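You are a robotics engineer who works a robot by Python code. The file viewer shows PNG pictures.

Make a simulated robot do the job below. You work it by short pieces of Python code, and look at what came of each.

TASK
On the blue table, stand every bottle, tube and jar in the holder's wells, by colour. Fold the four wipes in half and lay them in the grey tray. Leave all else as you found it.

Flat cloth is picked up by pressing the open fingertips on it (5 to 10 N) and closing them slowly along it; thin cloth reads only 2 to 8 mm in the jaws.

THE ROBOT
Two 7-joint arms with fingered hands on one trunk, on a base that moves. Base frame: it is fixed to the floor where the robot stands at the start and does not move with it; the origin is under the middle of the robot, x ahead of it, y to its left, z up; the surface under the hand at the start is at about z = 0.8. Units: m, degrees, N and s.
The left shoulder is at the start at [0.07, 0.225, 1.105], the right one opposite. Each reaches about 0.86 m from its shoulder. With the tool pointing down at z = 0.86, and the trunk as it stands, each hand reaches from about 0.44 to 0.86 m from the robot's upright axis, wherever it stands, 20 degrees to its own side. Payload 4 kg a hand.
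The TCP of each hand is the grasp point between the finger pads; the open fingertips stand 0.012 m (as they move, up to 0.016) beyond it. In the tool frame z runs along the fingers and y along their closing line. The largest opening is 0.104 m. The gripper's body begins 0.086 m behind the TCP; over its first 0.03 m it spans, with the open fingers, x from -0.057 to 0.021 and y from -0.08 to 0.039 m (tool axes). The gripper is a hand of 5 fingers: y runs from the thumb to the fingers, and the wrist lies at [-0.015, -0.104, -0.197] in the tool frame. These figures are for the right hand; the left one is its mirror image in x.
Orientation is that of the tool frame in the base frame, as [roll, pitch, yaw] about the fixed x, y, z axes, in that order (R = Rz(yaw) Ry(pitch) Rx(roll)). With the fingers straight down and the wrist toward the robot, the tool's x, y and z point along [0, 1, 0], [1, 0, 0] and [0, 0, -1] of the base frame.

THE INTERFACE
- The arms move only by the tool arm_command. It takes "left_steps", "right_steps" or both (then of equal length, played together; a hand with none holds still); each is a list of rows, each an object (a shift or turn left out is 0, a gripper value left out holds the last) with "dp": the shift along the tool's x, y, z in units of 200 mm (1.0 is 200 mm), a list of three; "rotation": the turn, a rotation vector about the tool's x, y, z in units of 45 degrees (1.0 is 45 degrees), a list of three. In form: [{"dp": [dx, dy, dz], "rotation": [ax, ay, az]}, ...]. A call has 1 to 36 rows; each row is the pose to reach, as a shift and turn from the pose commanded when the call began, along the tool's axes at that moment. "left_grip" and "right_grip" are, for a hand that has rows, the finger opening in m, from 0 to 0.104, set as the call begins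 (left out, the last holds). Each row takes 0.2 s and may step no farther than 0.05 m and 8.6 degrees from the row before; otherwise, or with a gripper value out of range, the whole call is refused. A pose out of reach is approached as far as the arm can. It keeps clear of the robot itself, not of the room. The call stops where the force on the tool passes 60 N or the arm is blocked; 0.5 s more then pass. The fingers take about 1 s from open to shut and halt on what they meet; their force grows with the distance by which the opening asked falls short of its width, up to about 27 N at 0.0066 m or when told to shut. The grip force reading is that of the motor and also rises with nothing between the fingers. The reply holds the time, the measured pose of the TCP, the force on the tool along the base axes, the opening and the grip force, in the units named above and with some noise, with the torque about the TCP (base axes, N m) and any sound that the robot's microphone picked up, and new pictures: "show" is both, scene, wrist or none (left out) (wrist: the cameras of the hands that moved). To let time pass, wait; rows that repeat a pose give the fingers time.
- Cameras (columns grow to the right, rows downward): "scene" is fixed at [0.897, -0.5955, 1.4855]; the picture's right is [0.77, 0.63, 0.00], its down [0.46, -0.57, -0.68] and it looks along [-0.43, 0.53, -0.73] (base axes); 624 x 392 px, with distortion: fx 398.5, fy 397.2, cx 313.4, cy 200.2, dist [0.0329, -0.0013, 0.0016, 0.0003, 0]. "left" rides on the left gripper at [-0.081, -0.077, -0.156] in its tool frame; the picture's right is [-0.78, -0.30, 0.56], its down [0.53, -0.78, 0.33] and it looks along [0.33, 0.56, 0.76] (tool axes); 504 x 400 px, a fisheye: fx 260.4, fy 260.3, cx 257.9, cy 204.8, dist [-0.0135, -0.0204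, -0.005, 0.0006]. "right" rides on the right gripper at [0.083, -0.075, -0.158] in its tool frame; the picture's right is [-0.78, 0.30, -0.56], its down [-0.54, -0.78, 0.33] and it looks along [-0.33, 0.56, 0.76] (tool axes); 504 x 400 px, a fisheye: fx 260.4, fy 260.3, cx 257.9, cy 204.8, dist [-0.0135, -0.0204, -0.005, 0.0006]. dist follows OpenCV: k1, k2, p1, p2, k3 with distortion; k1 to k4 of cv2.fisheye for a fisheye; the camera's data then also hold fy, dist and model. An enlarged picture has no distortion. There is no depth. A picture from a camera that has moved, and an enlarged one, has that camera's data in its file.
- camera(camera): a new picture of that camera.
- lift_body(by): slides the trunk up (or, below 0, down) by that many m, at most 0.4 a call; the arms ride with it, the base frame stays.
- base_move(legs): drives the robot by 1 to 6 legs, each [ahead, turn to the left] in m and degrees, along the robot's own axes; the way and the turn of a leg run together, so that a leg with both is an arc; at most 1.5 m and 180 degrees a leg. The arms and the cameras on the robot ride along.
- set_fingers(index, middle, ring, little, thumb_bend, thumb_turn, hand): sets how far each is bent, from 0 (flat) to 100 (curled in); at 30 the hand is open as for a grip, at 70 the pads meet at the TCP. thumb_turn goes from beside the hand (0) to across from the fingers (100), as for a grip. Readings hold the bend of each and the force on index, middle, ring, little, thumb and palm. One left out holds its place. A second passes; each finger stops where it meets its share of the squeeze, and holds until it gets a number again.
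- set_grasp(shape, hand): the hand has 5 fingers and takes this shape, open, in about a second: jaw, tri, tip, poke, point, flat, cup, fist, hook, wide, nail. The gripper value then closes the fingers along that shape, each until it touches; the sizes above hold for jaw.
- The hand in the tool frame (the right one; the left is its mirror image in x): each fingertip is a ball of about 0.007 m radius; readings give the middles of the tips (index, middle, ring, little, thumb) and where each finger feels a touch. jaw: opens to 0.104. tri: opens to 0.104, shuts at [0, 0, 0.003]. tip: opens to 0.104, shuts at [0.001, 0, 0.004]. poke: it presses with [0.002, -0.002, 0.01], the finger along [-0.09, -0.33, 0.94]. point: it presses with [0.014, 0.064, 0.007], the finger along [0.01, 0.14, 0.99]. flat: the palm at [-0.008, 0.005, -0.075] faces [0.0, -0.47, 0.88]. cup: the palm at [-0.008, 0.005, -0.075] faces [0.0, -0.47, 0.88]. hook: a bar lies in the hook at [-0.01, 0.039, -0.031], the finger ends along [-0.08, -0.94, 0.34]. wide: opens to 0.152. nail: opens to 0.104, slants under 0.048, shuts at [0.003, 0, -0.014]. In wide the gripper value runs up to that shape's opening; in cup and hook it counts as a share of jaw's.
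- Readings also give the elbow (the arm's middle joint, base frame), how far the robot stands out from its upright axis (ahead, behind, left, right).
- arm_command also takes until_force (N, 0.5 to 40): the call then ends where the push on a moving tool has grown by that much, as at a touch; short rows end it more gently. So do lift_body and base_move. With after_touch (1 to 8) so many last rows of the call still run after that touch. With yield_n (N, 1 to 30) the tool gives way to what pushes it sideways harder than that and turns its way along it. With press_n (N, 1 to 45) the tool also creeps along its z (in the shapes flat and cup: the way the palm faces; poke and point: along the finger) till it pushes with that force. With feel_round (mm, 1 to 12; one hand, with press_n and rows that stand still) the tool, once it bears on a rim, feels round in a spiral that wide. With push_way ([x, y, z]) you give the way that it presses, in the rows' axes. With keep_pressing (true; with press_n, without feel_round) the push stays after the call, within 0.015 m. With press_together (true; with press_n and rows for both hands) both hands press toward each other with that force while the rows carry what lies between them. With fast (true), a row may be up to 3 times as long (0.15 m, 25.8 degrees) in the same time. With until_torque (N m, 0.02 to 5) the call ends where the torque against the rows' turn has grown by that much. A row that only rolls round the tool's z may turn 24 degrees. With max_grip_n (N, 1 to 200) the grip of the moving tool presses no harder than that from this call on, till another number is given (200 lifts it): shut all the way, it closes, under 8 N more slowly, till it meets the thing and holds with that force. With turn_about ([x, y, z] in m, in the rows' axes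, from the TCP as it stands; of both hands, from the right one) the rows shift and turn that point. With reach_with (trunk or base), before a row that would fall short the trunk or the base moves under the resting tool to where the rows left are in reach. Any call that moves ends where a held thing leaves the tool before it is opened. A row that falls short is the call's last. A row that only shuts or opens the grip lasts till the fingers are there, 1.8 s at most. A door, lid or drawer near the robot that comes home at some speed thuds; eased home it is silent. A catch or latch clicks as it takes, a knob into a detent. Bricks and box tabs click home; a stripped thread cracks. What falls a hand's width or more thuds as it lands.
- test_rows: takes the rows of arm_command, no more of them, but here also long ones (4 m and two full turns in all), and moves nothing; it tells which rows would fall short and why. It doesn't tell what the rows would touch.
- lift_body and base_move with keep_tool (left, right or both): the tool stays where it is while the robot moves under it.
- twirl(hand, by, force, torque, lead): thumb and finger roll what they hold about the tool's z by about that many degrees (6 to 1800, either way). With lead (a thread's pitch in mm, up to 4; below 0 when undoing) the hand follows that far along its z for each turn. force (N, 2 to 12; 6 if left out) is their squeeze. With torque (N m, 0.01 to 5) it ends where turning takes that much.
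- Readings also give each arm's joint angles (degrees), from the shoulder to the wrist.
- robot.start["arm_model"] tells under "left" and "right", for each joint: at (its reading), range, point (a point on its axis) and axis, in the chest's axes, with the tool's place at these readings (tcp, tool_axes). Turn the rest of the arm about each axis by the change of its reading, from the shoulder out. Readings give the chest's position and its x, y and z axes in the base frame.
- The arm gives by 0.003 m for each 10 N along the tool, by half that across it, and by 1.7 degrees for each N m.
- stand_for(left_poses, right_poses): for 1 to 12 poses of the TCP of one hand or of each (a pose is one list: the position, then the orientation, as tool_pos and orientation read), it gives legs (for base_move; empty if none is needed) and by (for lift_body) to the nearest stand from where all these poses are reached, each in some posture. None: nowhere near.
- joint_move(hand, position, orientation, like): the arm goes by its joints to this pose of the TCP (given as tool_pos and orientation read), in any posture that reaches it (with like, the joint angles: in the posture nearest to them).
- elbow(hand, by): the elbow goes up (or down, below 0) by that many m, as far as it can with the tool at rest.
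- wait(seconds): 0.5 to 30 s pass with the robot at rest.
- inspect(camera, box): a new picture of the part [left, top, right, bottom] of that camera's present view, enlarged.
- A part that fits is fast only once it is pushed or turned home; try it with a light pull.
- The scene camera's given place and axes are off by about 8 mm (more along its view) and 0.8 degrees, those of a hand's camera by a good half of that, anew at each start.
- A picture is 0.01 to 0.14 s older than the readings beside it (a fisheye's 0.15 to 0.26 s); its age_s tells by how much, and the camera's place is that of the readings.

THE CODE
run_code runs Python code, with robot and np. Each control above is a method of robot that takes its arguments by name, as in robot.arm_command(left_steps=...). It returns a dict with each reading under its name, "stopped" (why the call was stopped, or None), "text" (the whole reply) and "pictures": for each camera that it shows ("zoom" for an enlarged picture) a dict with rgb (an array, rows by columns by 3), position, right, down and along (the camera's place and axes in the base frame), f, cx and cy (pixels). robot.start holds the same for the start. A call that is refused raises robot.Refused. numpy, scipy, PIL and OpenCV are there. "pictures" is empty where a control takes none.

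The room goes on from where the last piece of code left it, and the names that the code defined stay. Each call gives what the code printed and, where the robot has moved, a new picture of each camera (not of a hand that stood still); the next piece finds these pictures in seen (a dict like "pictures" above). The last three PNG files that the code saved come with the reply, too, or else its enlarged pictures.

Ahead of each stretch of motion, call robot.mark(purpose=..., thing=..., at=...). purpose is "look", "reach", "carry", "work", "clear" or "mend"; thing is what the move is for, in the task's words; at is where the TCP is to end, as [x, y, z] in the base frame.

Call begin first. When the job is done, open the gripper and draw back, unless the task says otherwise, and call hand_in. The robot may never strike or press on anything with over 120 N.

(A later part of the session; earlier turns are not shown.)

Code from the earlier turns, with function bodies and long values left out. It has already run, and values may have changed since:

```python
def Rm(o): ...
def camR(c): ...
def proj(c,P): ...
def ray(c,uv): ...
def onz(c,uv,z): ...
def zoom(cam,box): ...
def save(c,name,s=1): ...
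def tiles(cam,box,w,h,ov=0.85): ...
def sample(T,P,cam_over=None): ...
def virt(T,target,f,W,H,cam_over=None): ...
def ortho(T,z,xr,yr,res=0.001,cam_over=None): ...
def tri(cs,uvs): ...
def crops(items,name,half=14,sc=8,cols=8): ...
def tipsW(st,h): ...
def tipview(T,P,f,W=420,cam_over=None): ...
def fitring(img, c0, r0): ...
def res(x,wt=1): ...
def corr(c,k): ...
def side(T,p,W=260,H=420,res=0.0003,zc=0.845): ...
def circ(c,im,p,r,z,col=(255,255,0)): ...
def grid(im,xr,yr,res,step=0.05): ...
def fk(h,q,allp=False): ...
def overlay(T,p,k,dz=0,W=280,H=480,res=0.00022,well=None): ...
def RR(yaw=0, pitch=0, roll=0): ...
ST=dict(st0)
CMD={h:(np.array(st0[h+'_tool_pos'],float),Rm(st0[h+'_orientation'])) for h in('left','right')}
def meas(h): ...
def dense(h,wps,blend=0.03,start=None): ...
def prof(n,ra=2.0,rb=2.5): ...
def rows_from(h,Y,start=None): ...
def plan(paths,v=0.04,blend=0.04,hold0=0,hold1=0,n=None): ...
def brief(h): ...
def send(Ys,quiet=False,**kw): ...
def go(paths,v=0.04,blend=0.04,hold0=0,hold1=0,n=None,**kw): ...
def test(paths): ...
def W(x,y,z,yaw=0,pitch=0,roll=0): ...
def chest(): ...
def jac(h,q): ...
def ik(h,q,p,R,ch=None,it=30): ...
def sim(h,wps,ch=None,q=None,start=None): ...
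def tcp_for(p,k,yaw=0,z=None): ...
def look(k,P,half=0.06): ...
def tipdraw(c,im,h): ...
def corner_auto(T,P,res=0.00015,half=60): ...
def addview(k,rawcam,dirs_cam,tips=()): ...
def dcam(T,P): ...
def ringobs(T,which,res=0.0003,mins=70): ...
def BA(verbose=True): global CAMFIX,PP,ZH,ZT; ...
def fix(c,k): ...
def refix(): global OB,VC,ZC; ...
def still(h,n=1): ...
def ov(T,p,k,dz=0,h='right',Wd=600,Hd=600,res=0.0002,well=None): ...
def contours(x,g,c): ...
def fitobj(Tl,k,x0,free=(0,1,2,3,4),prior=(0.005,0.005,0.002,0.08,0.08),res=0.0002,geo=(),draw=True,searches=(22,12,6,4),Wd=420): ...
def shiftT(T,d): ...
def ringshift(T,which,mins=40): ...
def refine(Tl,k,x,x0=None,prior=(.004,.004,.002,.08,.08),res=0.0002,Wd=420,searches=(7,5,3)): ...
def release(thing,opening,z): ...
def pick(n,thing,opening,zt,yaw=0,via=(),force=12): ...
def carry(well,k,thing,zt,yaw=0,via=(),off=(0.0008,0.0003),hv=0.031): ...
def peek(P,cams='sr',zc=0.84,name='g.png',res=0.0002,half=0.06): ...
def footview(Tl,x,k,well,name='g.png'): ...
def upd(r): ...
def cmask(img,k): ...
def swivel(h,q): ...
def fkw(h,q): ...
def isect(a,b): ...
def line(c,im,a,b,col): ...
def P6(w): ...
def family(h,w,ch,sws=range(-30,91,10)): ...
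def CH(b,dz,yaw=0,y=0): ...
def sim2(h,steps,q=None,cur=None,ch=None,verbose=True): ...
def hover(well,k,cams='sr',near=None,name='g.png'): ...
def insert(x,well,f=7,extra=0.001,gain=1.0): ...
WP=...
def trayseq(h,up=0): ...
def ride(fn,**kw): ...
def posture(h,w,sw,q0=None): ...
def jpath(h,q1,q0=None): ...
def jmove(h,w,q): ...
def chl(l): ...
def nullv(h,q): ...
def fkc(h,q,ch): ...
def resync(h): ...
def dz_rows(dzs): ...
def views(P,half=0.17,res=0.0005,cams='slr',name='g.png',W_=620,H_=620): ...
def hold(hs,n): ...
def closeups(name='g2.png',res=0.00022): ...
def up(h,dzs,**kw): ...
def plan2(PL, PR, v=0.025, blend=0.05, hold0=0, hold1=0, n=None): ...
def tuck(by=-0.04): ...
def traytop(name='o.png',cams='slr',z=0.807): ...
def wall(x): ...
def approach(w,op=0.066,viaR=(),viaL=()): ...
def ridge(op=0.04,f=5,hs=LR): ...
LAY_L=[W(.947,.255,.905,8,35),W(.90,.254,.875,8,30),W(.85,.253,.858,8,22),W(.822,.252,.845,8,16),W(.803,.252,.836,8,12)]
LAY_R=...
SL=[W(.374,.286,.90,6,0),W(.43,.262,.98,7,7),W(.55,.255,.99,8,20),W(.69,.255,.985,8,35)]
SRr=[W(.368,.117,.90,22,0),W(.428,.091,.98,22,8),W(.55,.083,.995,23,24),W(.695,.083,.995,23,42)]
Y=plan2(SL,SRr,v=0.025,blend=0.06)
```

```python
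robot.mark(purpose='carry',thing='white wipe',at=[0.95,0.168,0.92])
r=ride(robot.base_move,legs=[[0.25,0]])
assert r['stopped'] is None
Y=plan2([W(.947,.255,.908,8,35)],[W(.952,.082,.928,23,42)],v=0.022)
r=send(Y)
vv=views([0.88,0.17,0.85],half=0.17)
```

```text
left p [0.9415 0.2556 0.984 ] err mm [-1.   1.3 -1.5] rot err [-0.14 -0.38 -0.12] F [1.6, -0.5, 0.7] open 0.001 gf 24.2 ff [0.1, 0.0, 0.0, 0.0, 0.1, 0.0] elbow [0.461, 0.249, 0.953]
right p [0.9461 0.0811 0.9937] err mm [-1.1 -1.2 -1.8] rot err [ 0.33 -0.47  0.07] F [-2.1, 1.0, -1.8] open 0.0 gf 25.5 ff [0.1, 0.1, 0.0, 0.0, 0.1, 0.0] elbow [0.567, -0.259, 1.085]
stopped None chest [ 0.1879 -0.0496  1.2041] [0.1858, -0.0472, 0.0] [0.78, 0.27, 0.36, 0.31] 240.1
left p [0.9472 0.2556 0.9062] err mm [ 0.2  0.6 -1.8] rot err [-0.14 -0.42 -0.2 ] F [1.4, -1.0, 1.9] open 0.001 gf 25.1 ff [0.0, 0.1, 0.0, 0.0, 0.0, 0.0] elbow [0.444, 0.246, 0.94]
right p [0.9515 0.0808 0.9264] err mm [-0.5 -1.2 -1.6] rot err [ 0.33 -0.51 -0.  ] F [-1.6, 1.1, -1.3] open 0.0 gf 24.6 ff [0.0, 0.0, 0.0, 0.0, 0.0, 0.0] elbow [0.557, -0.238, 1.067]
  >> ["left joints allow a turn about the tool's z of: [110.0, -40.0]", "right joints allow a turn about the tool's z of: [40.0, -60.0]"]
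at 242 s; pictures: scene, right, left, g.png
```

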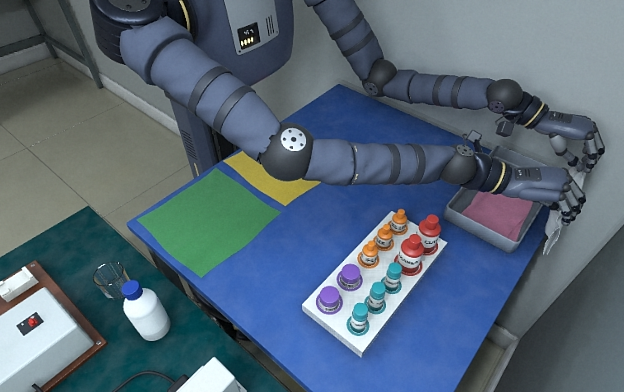

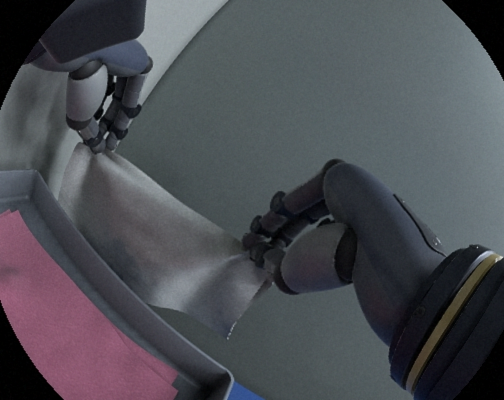

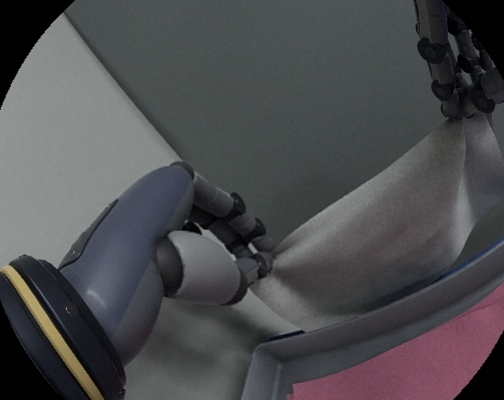

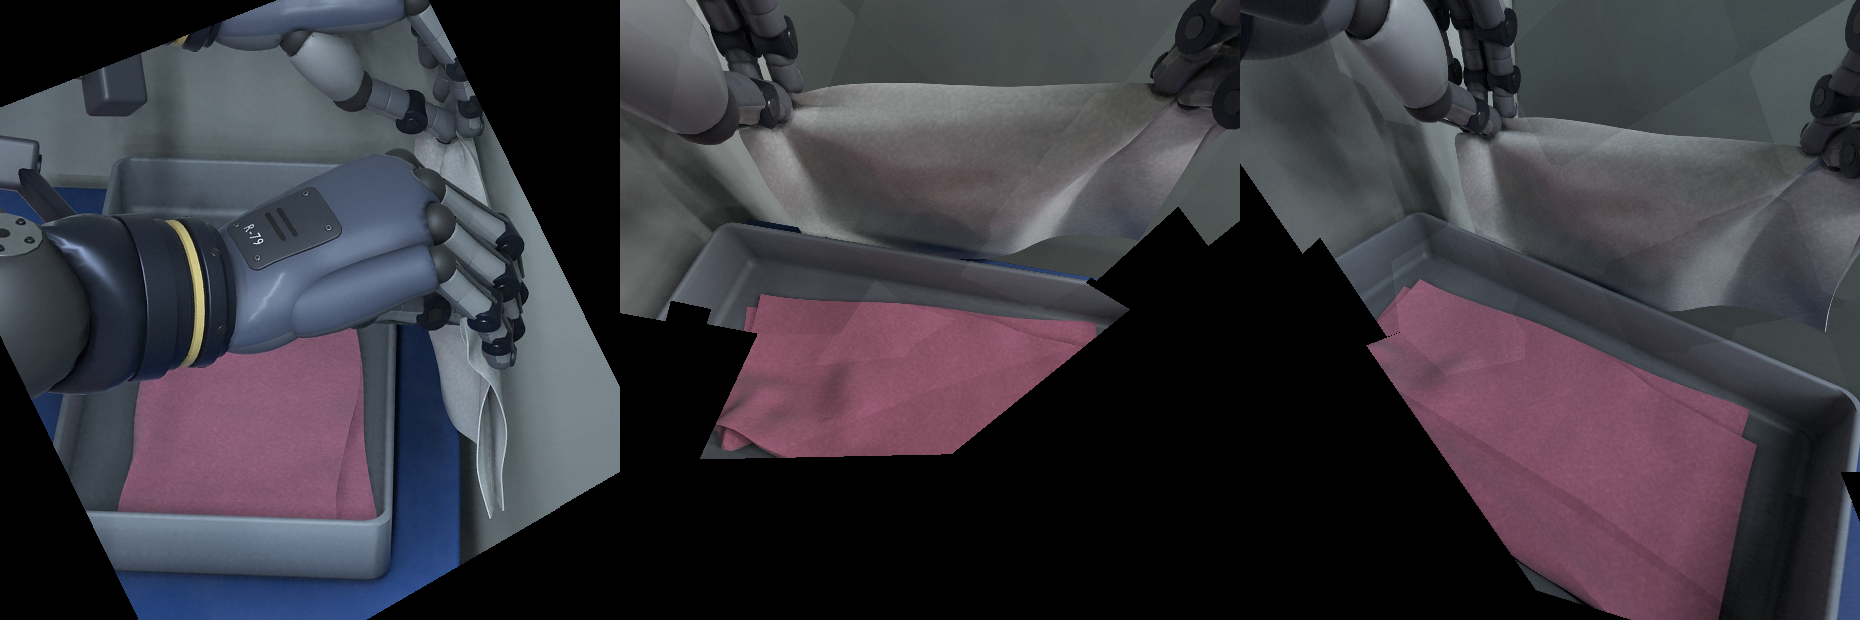

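```python
robot.mark(purpose='carry',thing='white wipe',at=[0.80,0.168,0.837])
LAY_L=[W(.90,.255,.876,8,30),W(.85,.255,.858,8,21),W(.82,.255,.846,8,14),W(.803,.255,.838,8,9)]
LAY_R=[W(.90,.082,.888,23,32),W(.845,.083,.865,23,20),W(.815,.083,.849,23,11),W(.80,.083,.838,23,6)]
Y=plan2(LAY_L,LAY_R,v=0.014); print(len(Y['left']))
r=send(Y,until_force=8)
vv=views([0.85,0.17,0.82],half=0.17)
traytop()
```

```text
16
left p [0.8041 0.2561 0.8348] err mm [ 1.1  1.1 -3.2] rot err [-0.14 -0.42 -0.1 ] F [0.8, 0.1, -2.0] open 0.001 gf 24.7 ff [0.0, 0.0, 0.0, 0.0, 0.0, 0.0] elbow [0.375, 0.275, 0.912]
right p [0.8001 0.0828 0.8348] err mm [ 0.1 -0.2 -3.2] rot err [ 0.14 -0.59  0.1 ] F [0.9, 0.3, 0.1] open 0.0 gf 25.1 ff [0.0, 0.1, 0.1, 0.0, 0.1, 0.0] elbow [0.565, -0.258, 1.082]
  >> ["left joints allow a turn about the tool's z of: [170.0, -170.0]", "right joints allow a turn about the tool's z of: [50.0, -30.0]"]
at 250 s; pictures: scene, right, left, g.png, o.png
```

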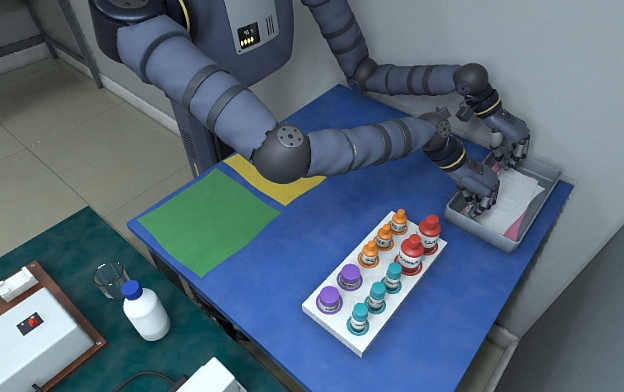

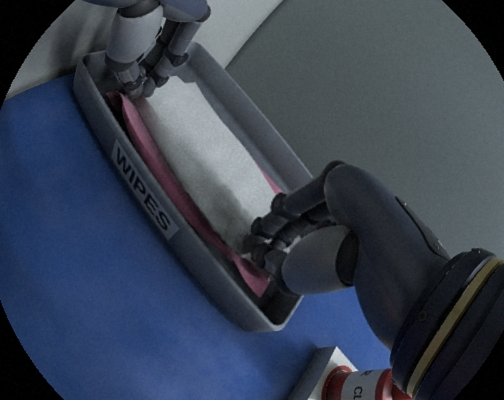

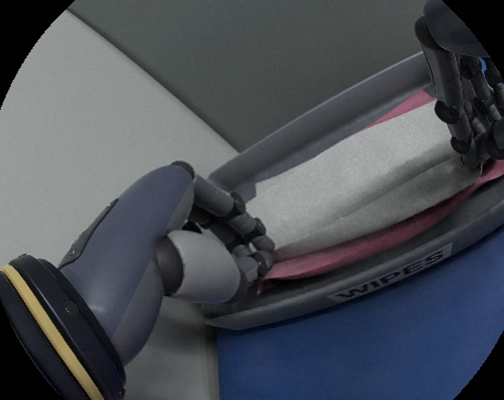

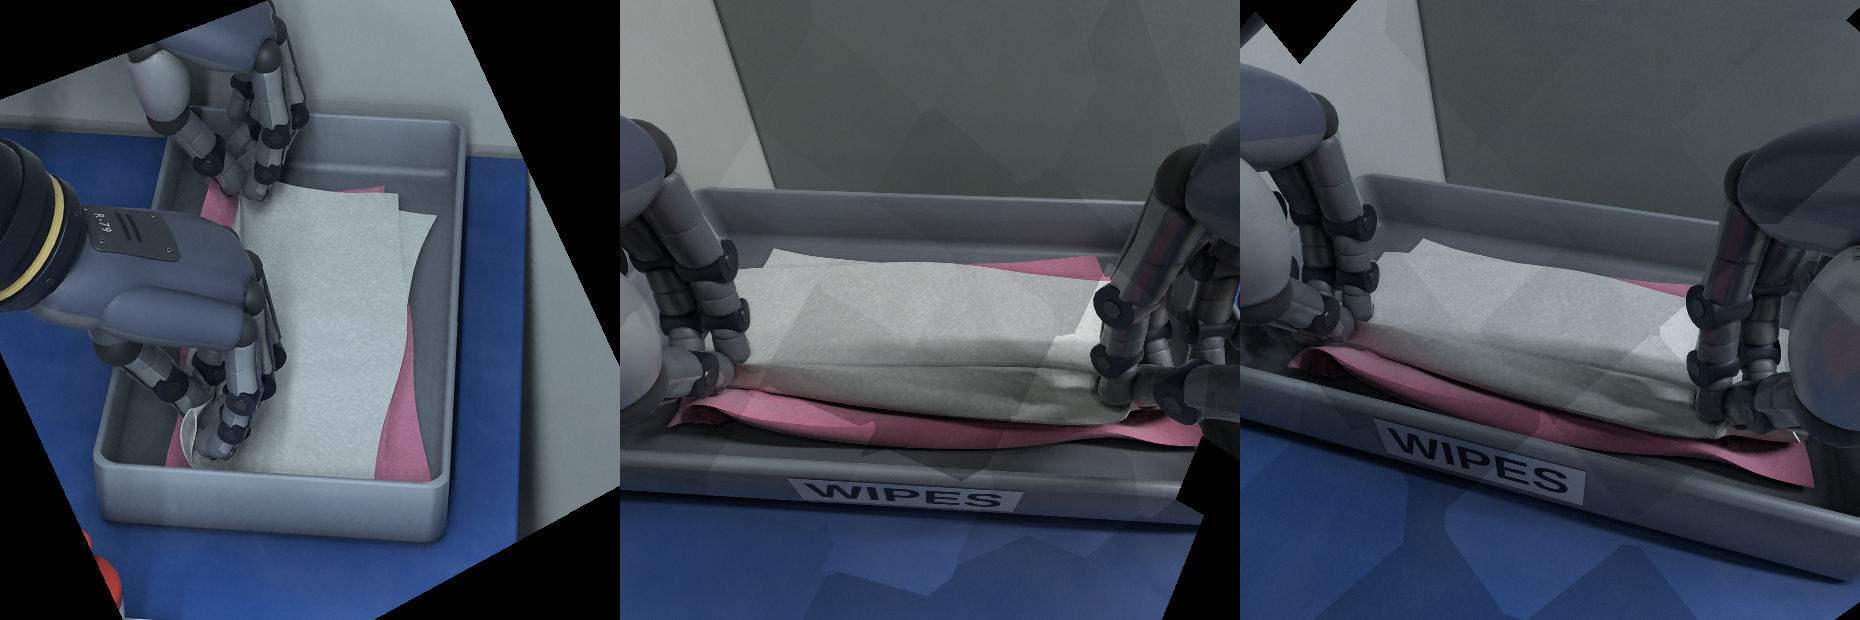

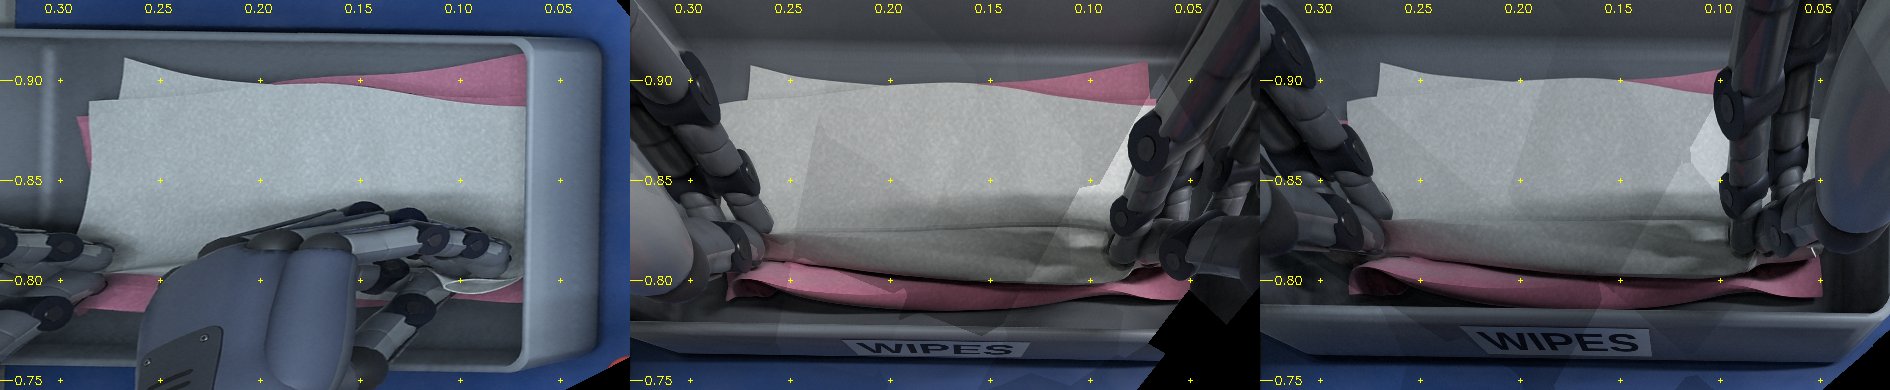

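```python
print(ST['left_joint angles'],swivel('left',ST['left_joint angles']))
w=WP['yellow']
sim2('left',[W(.80,.253,.87,8,9),W(.78,.235,.91,5,9),(None,[-0.254,0,0]),W(.43,.12,.89,-4,3),W(*w['L'],.83,w['yl'],-0.7),W(*w['L'],.8135,w['yl'],-0.7),W(*w['L'],.9,w['yl'],0),W(.42,.12,.985,-2,7),W(.55,.23,.99,6,20),W(.69,.255,.985,8,35)]);print()
sim2('right',[W(.80,.083,.87,23,6),W(.78,.063,.92,21,6),(None,[-0.254,0,0]),W(.42,-.05,.89,15,3),W(*w['R'],.83,w['yr'],-0.7),W(*w['R'],.8135,w['yr'],-0.7),W(*w['R'],.9,w['yr'],0),W(.415,-.05,.985,16,8),W(.55,.058,.995,22,24),W(.695,.083,.995,23,42)]);
```

```text
[18.1, 17.7, -3.6, 95.8, 9.1, -67.2, 13.6] 19.81383465485719
[0.8   0.253 0.87 ] q [ 20  18  -4 100  10 -74  14] sw 20 e 0.000 elb [0.39 0.28 0.92] wall 0.029 tab 0.068 chest 0.087 lim 41
[0.78  0.235 0.91 ] q [ 21  19  -4 108  12 -82  13] sw 20 e 0.000 elb [0.39 0.28 0.92] wall 0.026 tab 0.070 chest 0.088 lim 33
[0.43 0.12 0.89] q [ 12  13 -15 124   7 -93  17] sw 17 e 0.000 elb [0.09 0.25 0.89] wall 0.036 tab 0.045 chest 0.076 lim 20
[0.362 0.045 0.83 ] q [  2   9 -27 126  -4 -89  21] sw 11 e 0.000 elb [0.03 0.22 0.88] wall 0.074 tab 0.030 chest 0.066 lim 18
[0.362 0.045 0.814] q [  1  10 -27 124  -4 -86  21] sw 11 e 0.000 elb [0.03 0.22 0.88] wall 0.093 tab 0.030 chest 0.067 lim 20
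[0.362 0.045 0.9  ] q [   9    6  -26  132   -3 -103   19] sw 10 e 0.000 elb [0.08 0.2  0.88] wall 0.097 tab 0.030 chest 0.060 lim 12
[0.42  0.12  0.985] q [  22    9  -13  133    5 -109   15] sw 13 e 0.000 elb [0.14 0.22 0.91] wall 0.090 tab 0.038 chest 0.061 lim 6
[0.55 0.23 0.99] q [ 26  15  -1 113   7 -81  11] sw 14 e 0.000 elb [0.16 0.26 0.93] wall 0.051 tab 0.062 chest 0.070 lim 10
[0.69  0.255 0.985] q [ 36  12  -3  83   1 -48  11] sw 12 e 0.000 elb [0.21 0.25 0.95] wall 0.053 tab 0.081 chest 0.078 lim 35

[0.8   0.083 0.87 ] q [ 72   2 -91  71  36 -57  61] sw 80 e 0.000 elb [ 0.57 -0.26  1.1 ] wall 0.289 tab 0.248 chest 0.065 lim 24
[0.78  0.063 0.92 ] q [ 75   7 -89  83  37 -66  65] sw 81 e 0.000 elb [ 0.58 -0.29  1.12] wall 0.297 tab 0.261 chest 0.071 lim 27
[ 0.42 -0.05  0.89] q [ 70  26 -92 115  30 -78  79] sw 81 e 0.000 elb [ 0.29 -0.4   1.1 ] wall 0.328 tab 0.252 chest 0.082 lim 29
[ 0.351 -0.124  0.83 ] q [ 62  39 -98 126  21 -78  85] sw 83 e 0.000 elb [ 0.24 -0.47  1.08] wall 0.427 tab 0.229 chest 0.110 lim 18
[ 0.351 -0.124  0.814] q [ 61  39 -99 124  19 -76  85] sw 83 e 0.000 elb [ 0.24 -0.46  1.07] wall 0.480 tab 0.221 chest 0.123 lim 20
[ 0.351 -0.124  0.9  ] q [ 69  40 -93 133  31 -84  84] sw 83 e 0.000 elb [ 0.25 -0.47  1.11] wall 0.480 tab 0.232 chest 0.124 lim 11
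[ 0.415 -0.05   0.985] q [ 78  28 -86 123  36 -85  79] sw 82 e 0.000 elb [ 0.3  -0.41  1.14] wall 0.420 tab 0.267 chest 0.110 lim 12
[0.55  0.058 0.995] q [ 78  12 -88  93  21 -63  73] sw 82 e 0.000 elb [ 0.32 -0.32  1.14] wall 0.338 tab 0.287 chest 0.086 lim 24
[0.695 0.083 0.995] q [ 72   1 -85  57  -6 -33  83] sw 77 e 0.000 elb [ 0.32 -0.26  1.11] wall 0.327 tab 0.259 chest 0.065 lim 24
at 250 s; pictures: none, as the robot has not moved
```

```python
robot.mark(purpose='clear',thing='white wipe',at=[0.78,0.15,0.92])
Y=plan2([W(.801,.254,.862,8,9),W(.775,.232,.915,5,9)],[W(.799,.082,.862,23,6),W(.772,.06,.92,21,6)],v=0.022,hold0=1,blend=0.03)
r=send(Y,left_grip=0.028,right_grip=0.024)
print(ST['left_joint angles'])
vv=views([0.85,0.17,0.82],half=0.17)
traytop(z=0.812)
```

```text
left p [0.775  0.2334 0.9123] err mm [-0.   1.4 -2.7] rot err [-0.05 -0.61 -0.2 ] F [1.3, 1.4, -1.8] open 0.03 gf 0.1 ff [0.1, 0.0, 0.0, 0.1, 0.0, 0.1] elbow [0.384, 0.282, 0.917]
right p [0.7721 0.0588 0.9168] err mm [ 0.1 -1.2 -3.2] rot err [ 0.33 -0.3   0.2 ] F [2.4, -0.3, -0.8] open 0.0238 gf 0.1 ff [0.0, 0.0, 0.0, 0.1, 0.0, 0.0] elbow [0.578, -0.3, 1.122]
  >> ["left joints allow a turn about the tool's z of: [200.0, -110.0]", "right joints allow a turn about the tool's z of: [80.0, -110.0]"]
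[20.0, 19.1, -3.5, 109.7, 12.2, -81.9, 13.4]
at 253 s; pictures: scene, right, left, g.png, o.png
```

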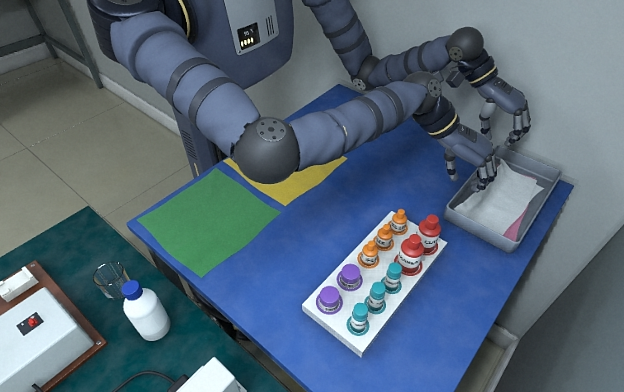

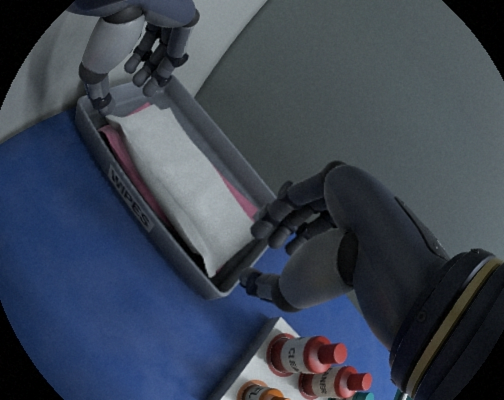

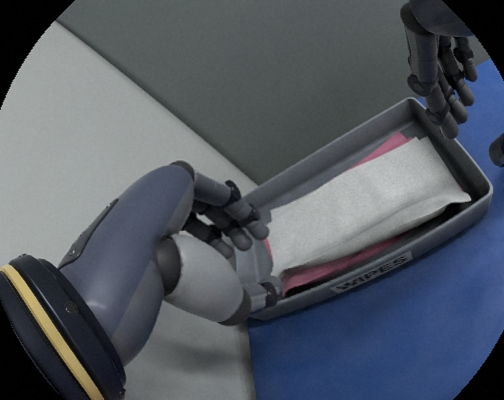

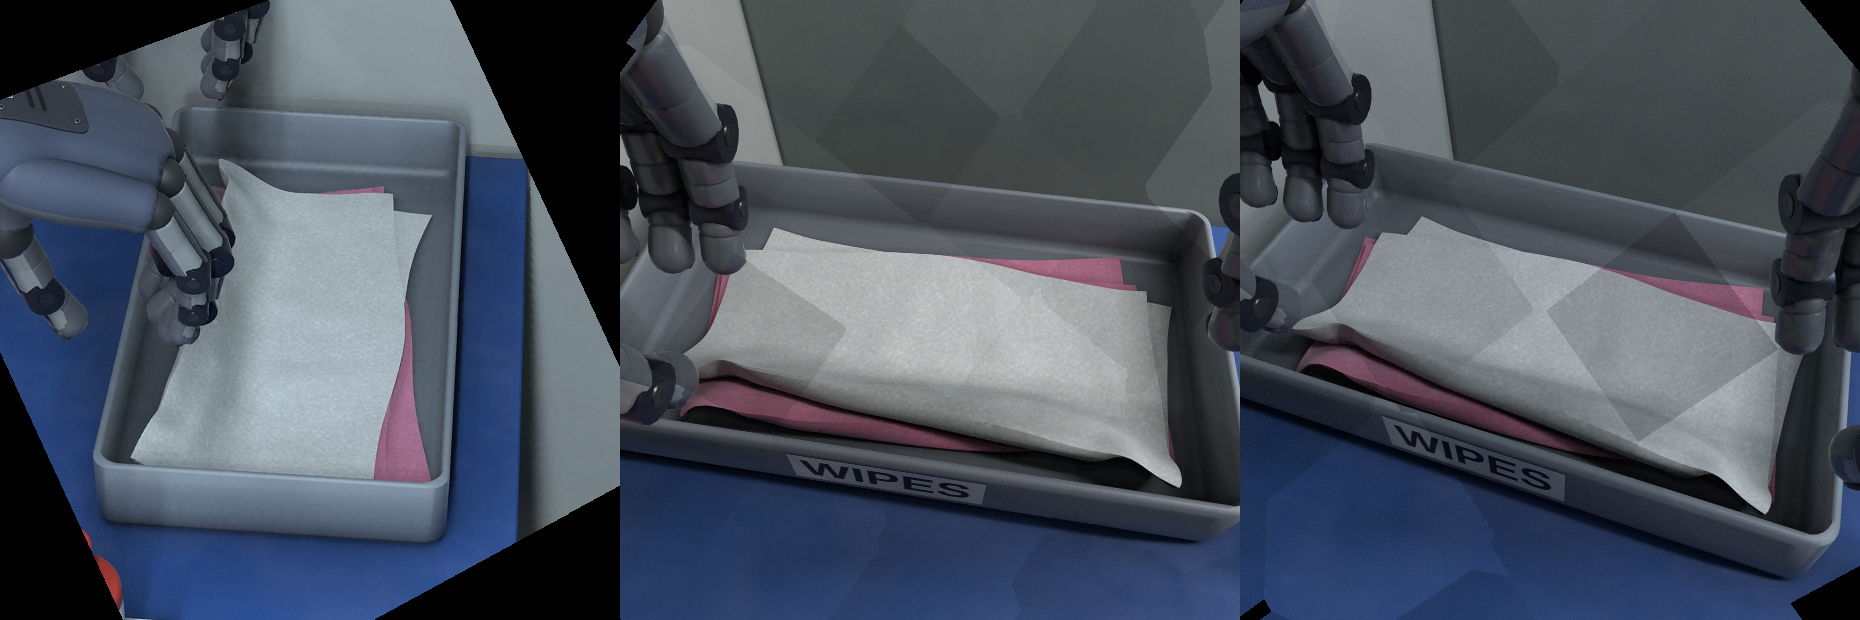

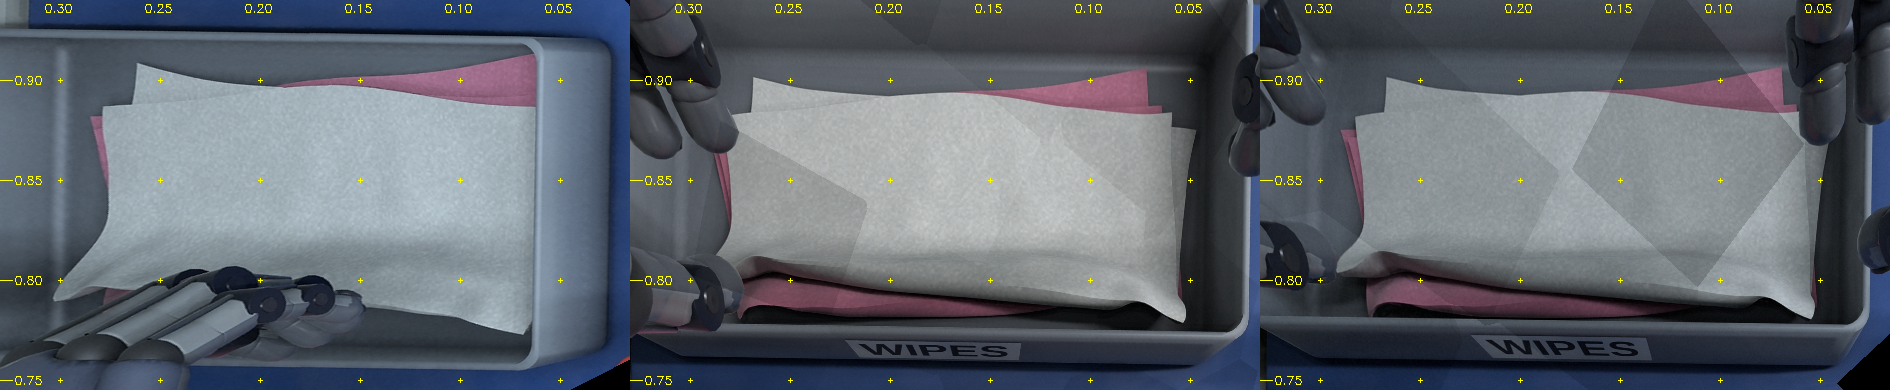

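```python
w=WP['yellow']
robot.mark(purpose='reach',thing='yellow wipe',at=[0.356,-0.04,0.8125])
r=ride(robot.base_move,legs=[[-0.25,0]])
assert r['stopped'] is None
PL=[W(.43,.12,.885,-4,3),W(*w['L'],.835,w['yl'],-0.7),W(*w['L'],.8145,w['yl'],-0.7)]
PR=[W(.42,-.052,.885,15,3),W(*w['R'],.835,w['yr'],-0.7),W(*w['R'],.8145,w['yr'],-0.7)]
Y=plan2(PL,PR,v=0.032,blend=0.03); print(len(Y['left']))
r=send(Y,left_grip=0.058,right_grip=0.058,max_grip_n=25)
print(ST['left_fingertips'],ST['right_fingertips'])
vv=views([0.356,-0.04,0.80],half=0.19)
xr,yr=(0.21,0.50),(-0.19,0.12)
save(np.hstack([grid(ortho(vv[c][0],0.801,xr,yr,0.0005),xr,yr,0.0005) for c in 'slr']),'o.png')
closeups()
```

```text
left p [0.5243 0.2351 0.9127] err mm [-0.1  1.5 -3. ] rot err [-0.15 -0.55 -0.23] F [0.9, 1.3, -1.3] open 0.03 gf 0.0 ff [0.0, 0.0, 0.0, 0.1, 0.0, 0.0] elbow [0.134, 0.282, 0.917]
right p [0.522  0.0605 0.9175] err mm [-0.1 -1.1 -3.2] rot err [ 0.37 -0.33  0.27] F [1.8, 0.2, -0.7] open 0.0238 gf 0.1 ff [0.1, 0.0, 0.0, 0.1, 0.0, 0.0] elbow [0.33, -0.299, 1.122]
stopped None chest [-0.0612 -0.0502  1.2034] [-0.0597, -0.0497, 0.4] [0.64, 0.27, 0.4, 0.31] 255.3
12
left p [0.3626 0.0464 0.8117] err mm [ 0.6  1.4 -2.8] rot err [-0.12 -0.89  0.1 ] F [1.7, 1.6, 1.9] open 0.0568 gf 0.1 ff [0.0, 0.0, 0.0, 0.0, 0.0, 0.1] elbow [0.03, 0.238, 0.88]
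right p [ 0.3535 -0.1257  0.8118] err mm [ 2.5 -1.7 -2.7] rot err [ 0.52 -0.5   0.1 ] F [1.0, -2.2, 8.0] open 0.0581 gf 0.1 ff [0.0, 0.0, 0.0, 0.0, 0.1, 0.1] elbow [0.243, -0.468, 1.069]
  >> ["left joints allow a turn about the tool's z of: [240.0, -50.0]", "right joints allow a turn about the tool's z of: [90.0, -60.0]"]
[[-0.0055, 0.0363, 0.0035], [0.0114, 0.0358, 0.0032], [0.0278, 0.0359, -0.0004], [0.0432, 0.0381, -0.0119], [0.0002, -0.0371, 0.0026]] [[0.0062, 0.0348, 0.0044], [-0.0108, 0.0358, 0.0024], [-0.0276, 0.0359, 0.001], [-0.0433, 0.0378, -0.0125], [-0.0002, -0.0366, 0.0033]]
at 258 s; pictures: scene, right, left, g.png, o.png, g2.png
```

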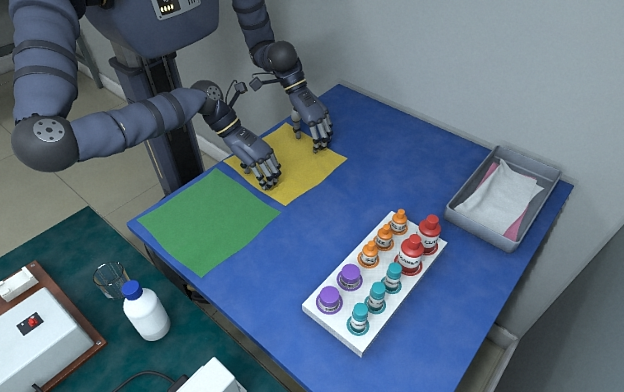

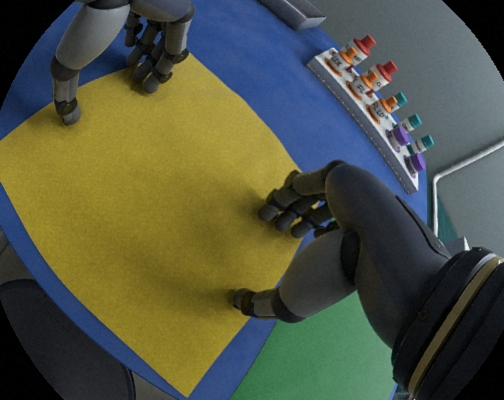

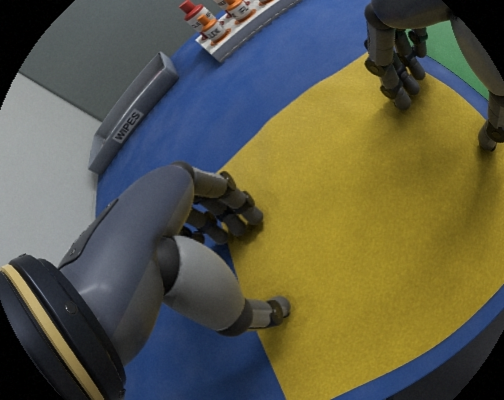

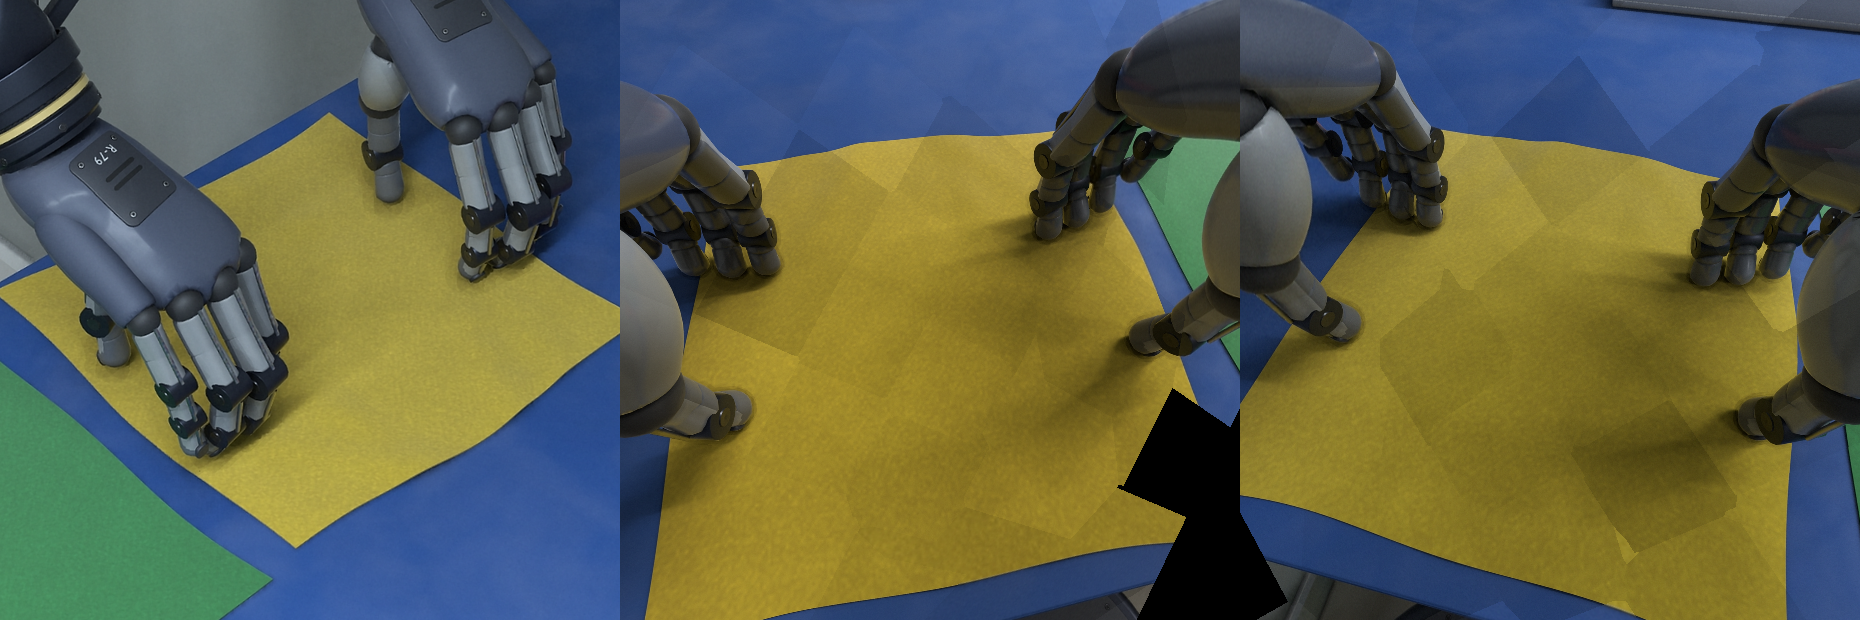

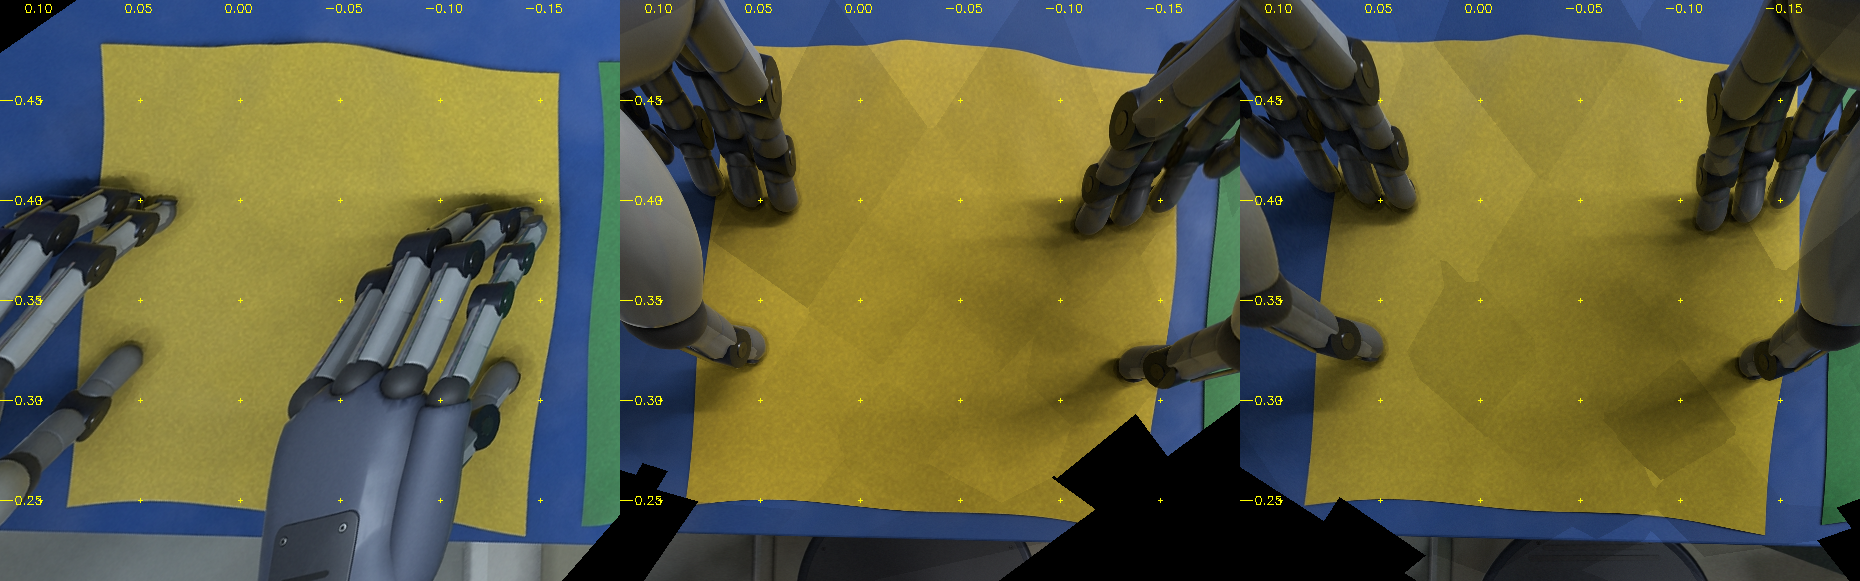

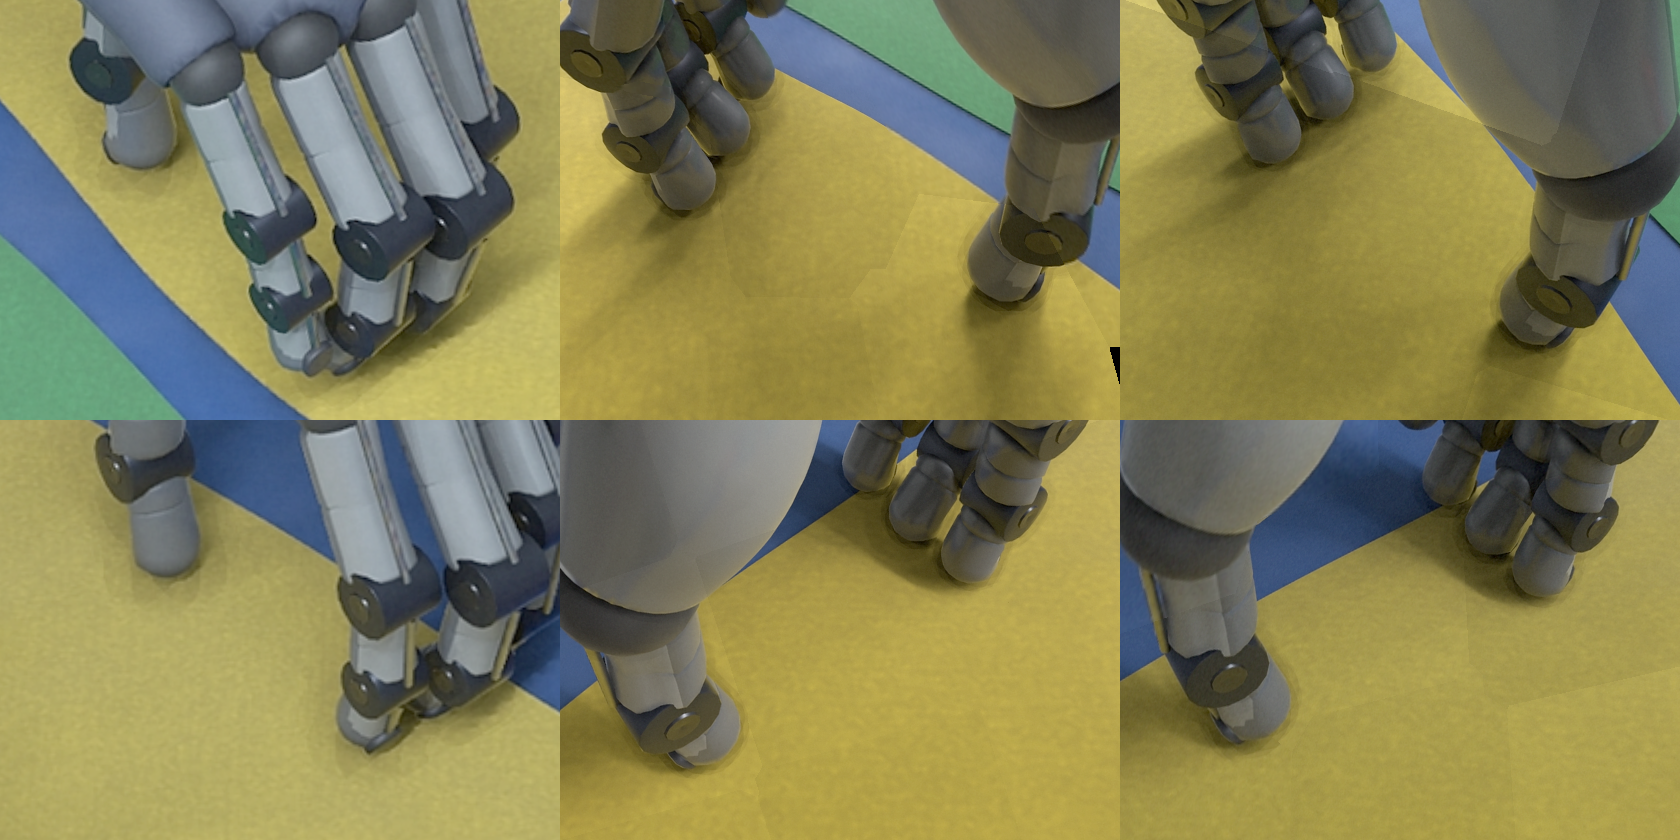

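```python
robot.mark(purpose='work',thing='yellow wipe',at=[0.357,-0.04,0.812])
Y={'left':np.array([np.r_[CMD['left'][0]+[0,0,-0.0006],0,0,0]]*3),'right':np.array([np.r_[CMD['right'][0]+[0,0,0.0002],0,0,0]]*3)}
r=send(Y,left_grip=0.012,right_grip=0.012)
print(ST['left_fingertips'],ST['right_fingertips'],ST['time'])
vv=views([0.356,-0.04,0.80],half=0.19)
save(np.hstack([grid(ortho(vv[c][0],0.801,xr,yr,0.0005),xr,yr,0.0005) for c in 'slr']),'o.png')
closeups()
```

```text
left p [0.3636 0.0462 0.8103] err mm [ 1.6  1.2 -3.6] rot err [-0.22 -0.88  0.1 ] F [2.6, 0.4, 0.3] open 0.0224 gf 25.4 ff [0.0, 0.0, 0.1, 0.0, 0.0, 0.0] elbow [0.029, 0.238, 0.88]
right p [ 0.3544 -0.1244  0.8116] err mm [ 3.4 -0.4 -3.1] rot err [ 0.48 -0.31  0.3 ] F [4.1, 1.0, 5.2] open 0.0271 gf 25.2 ff [0.0, 0.1, 0.0, 0.1, 0.0, 0.1] elbow [0.244, -0.467, 1.069]
  >> ["left joints allow a turn about the tool's z of: [240.0, -50.0]", "right joints allow a turn about the tool's z of: [90.0, -60.0]"]
[[-0.005, 0.0095, 0.0032], [0.0108, 0.015, 0.0027], [0.0266, 0.0166, 0.0001], [0.043, 0.0186, -0.0117], [-0.0015, -0.0034, -0.0034]] [[0.0059, 0.0083, 0.002], [-0.0109, 0.0308, 0.0029], [-0.0276, 0.0167, -0.0004], [-0.0425, 0.0197, -0.0122], [0.0006, -0.008, 0.001]] 259.2
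at 261 s; pictures: scene, right, left, g.png, o.png, g2.png
```

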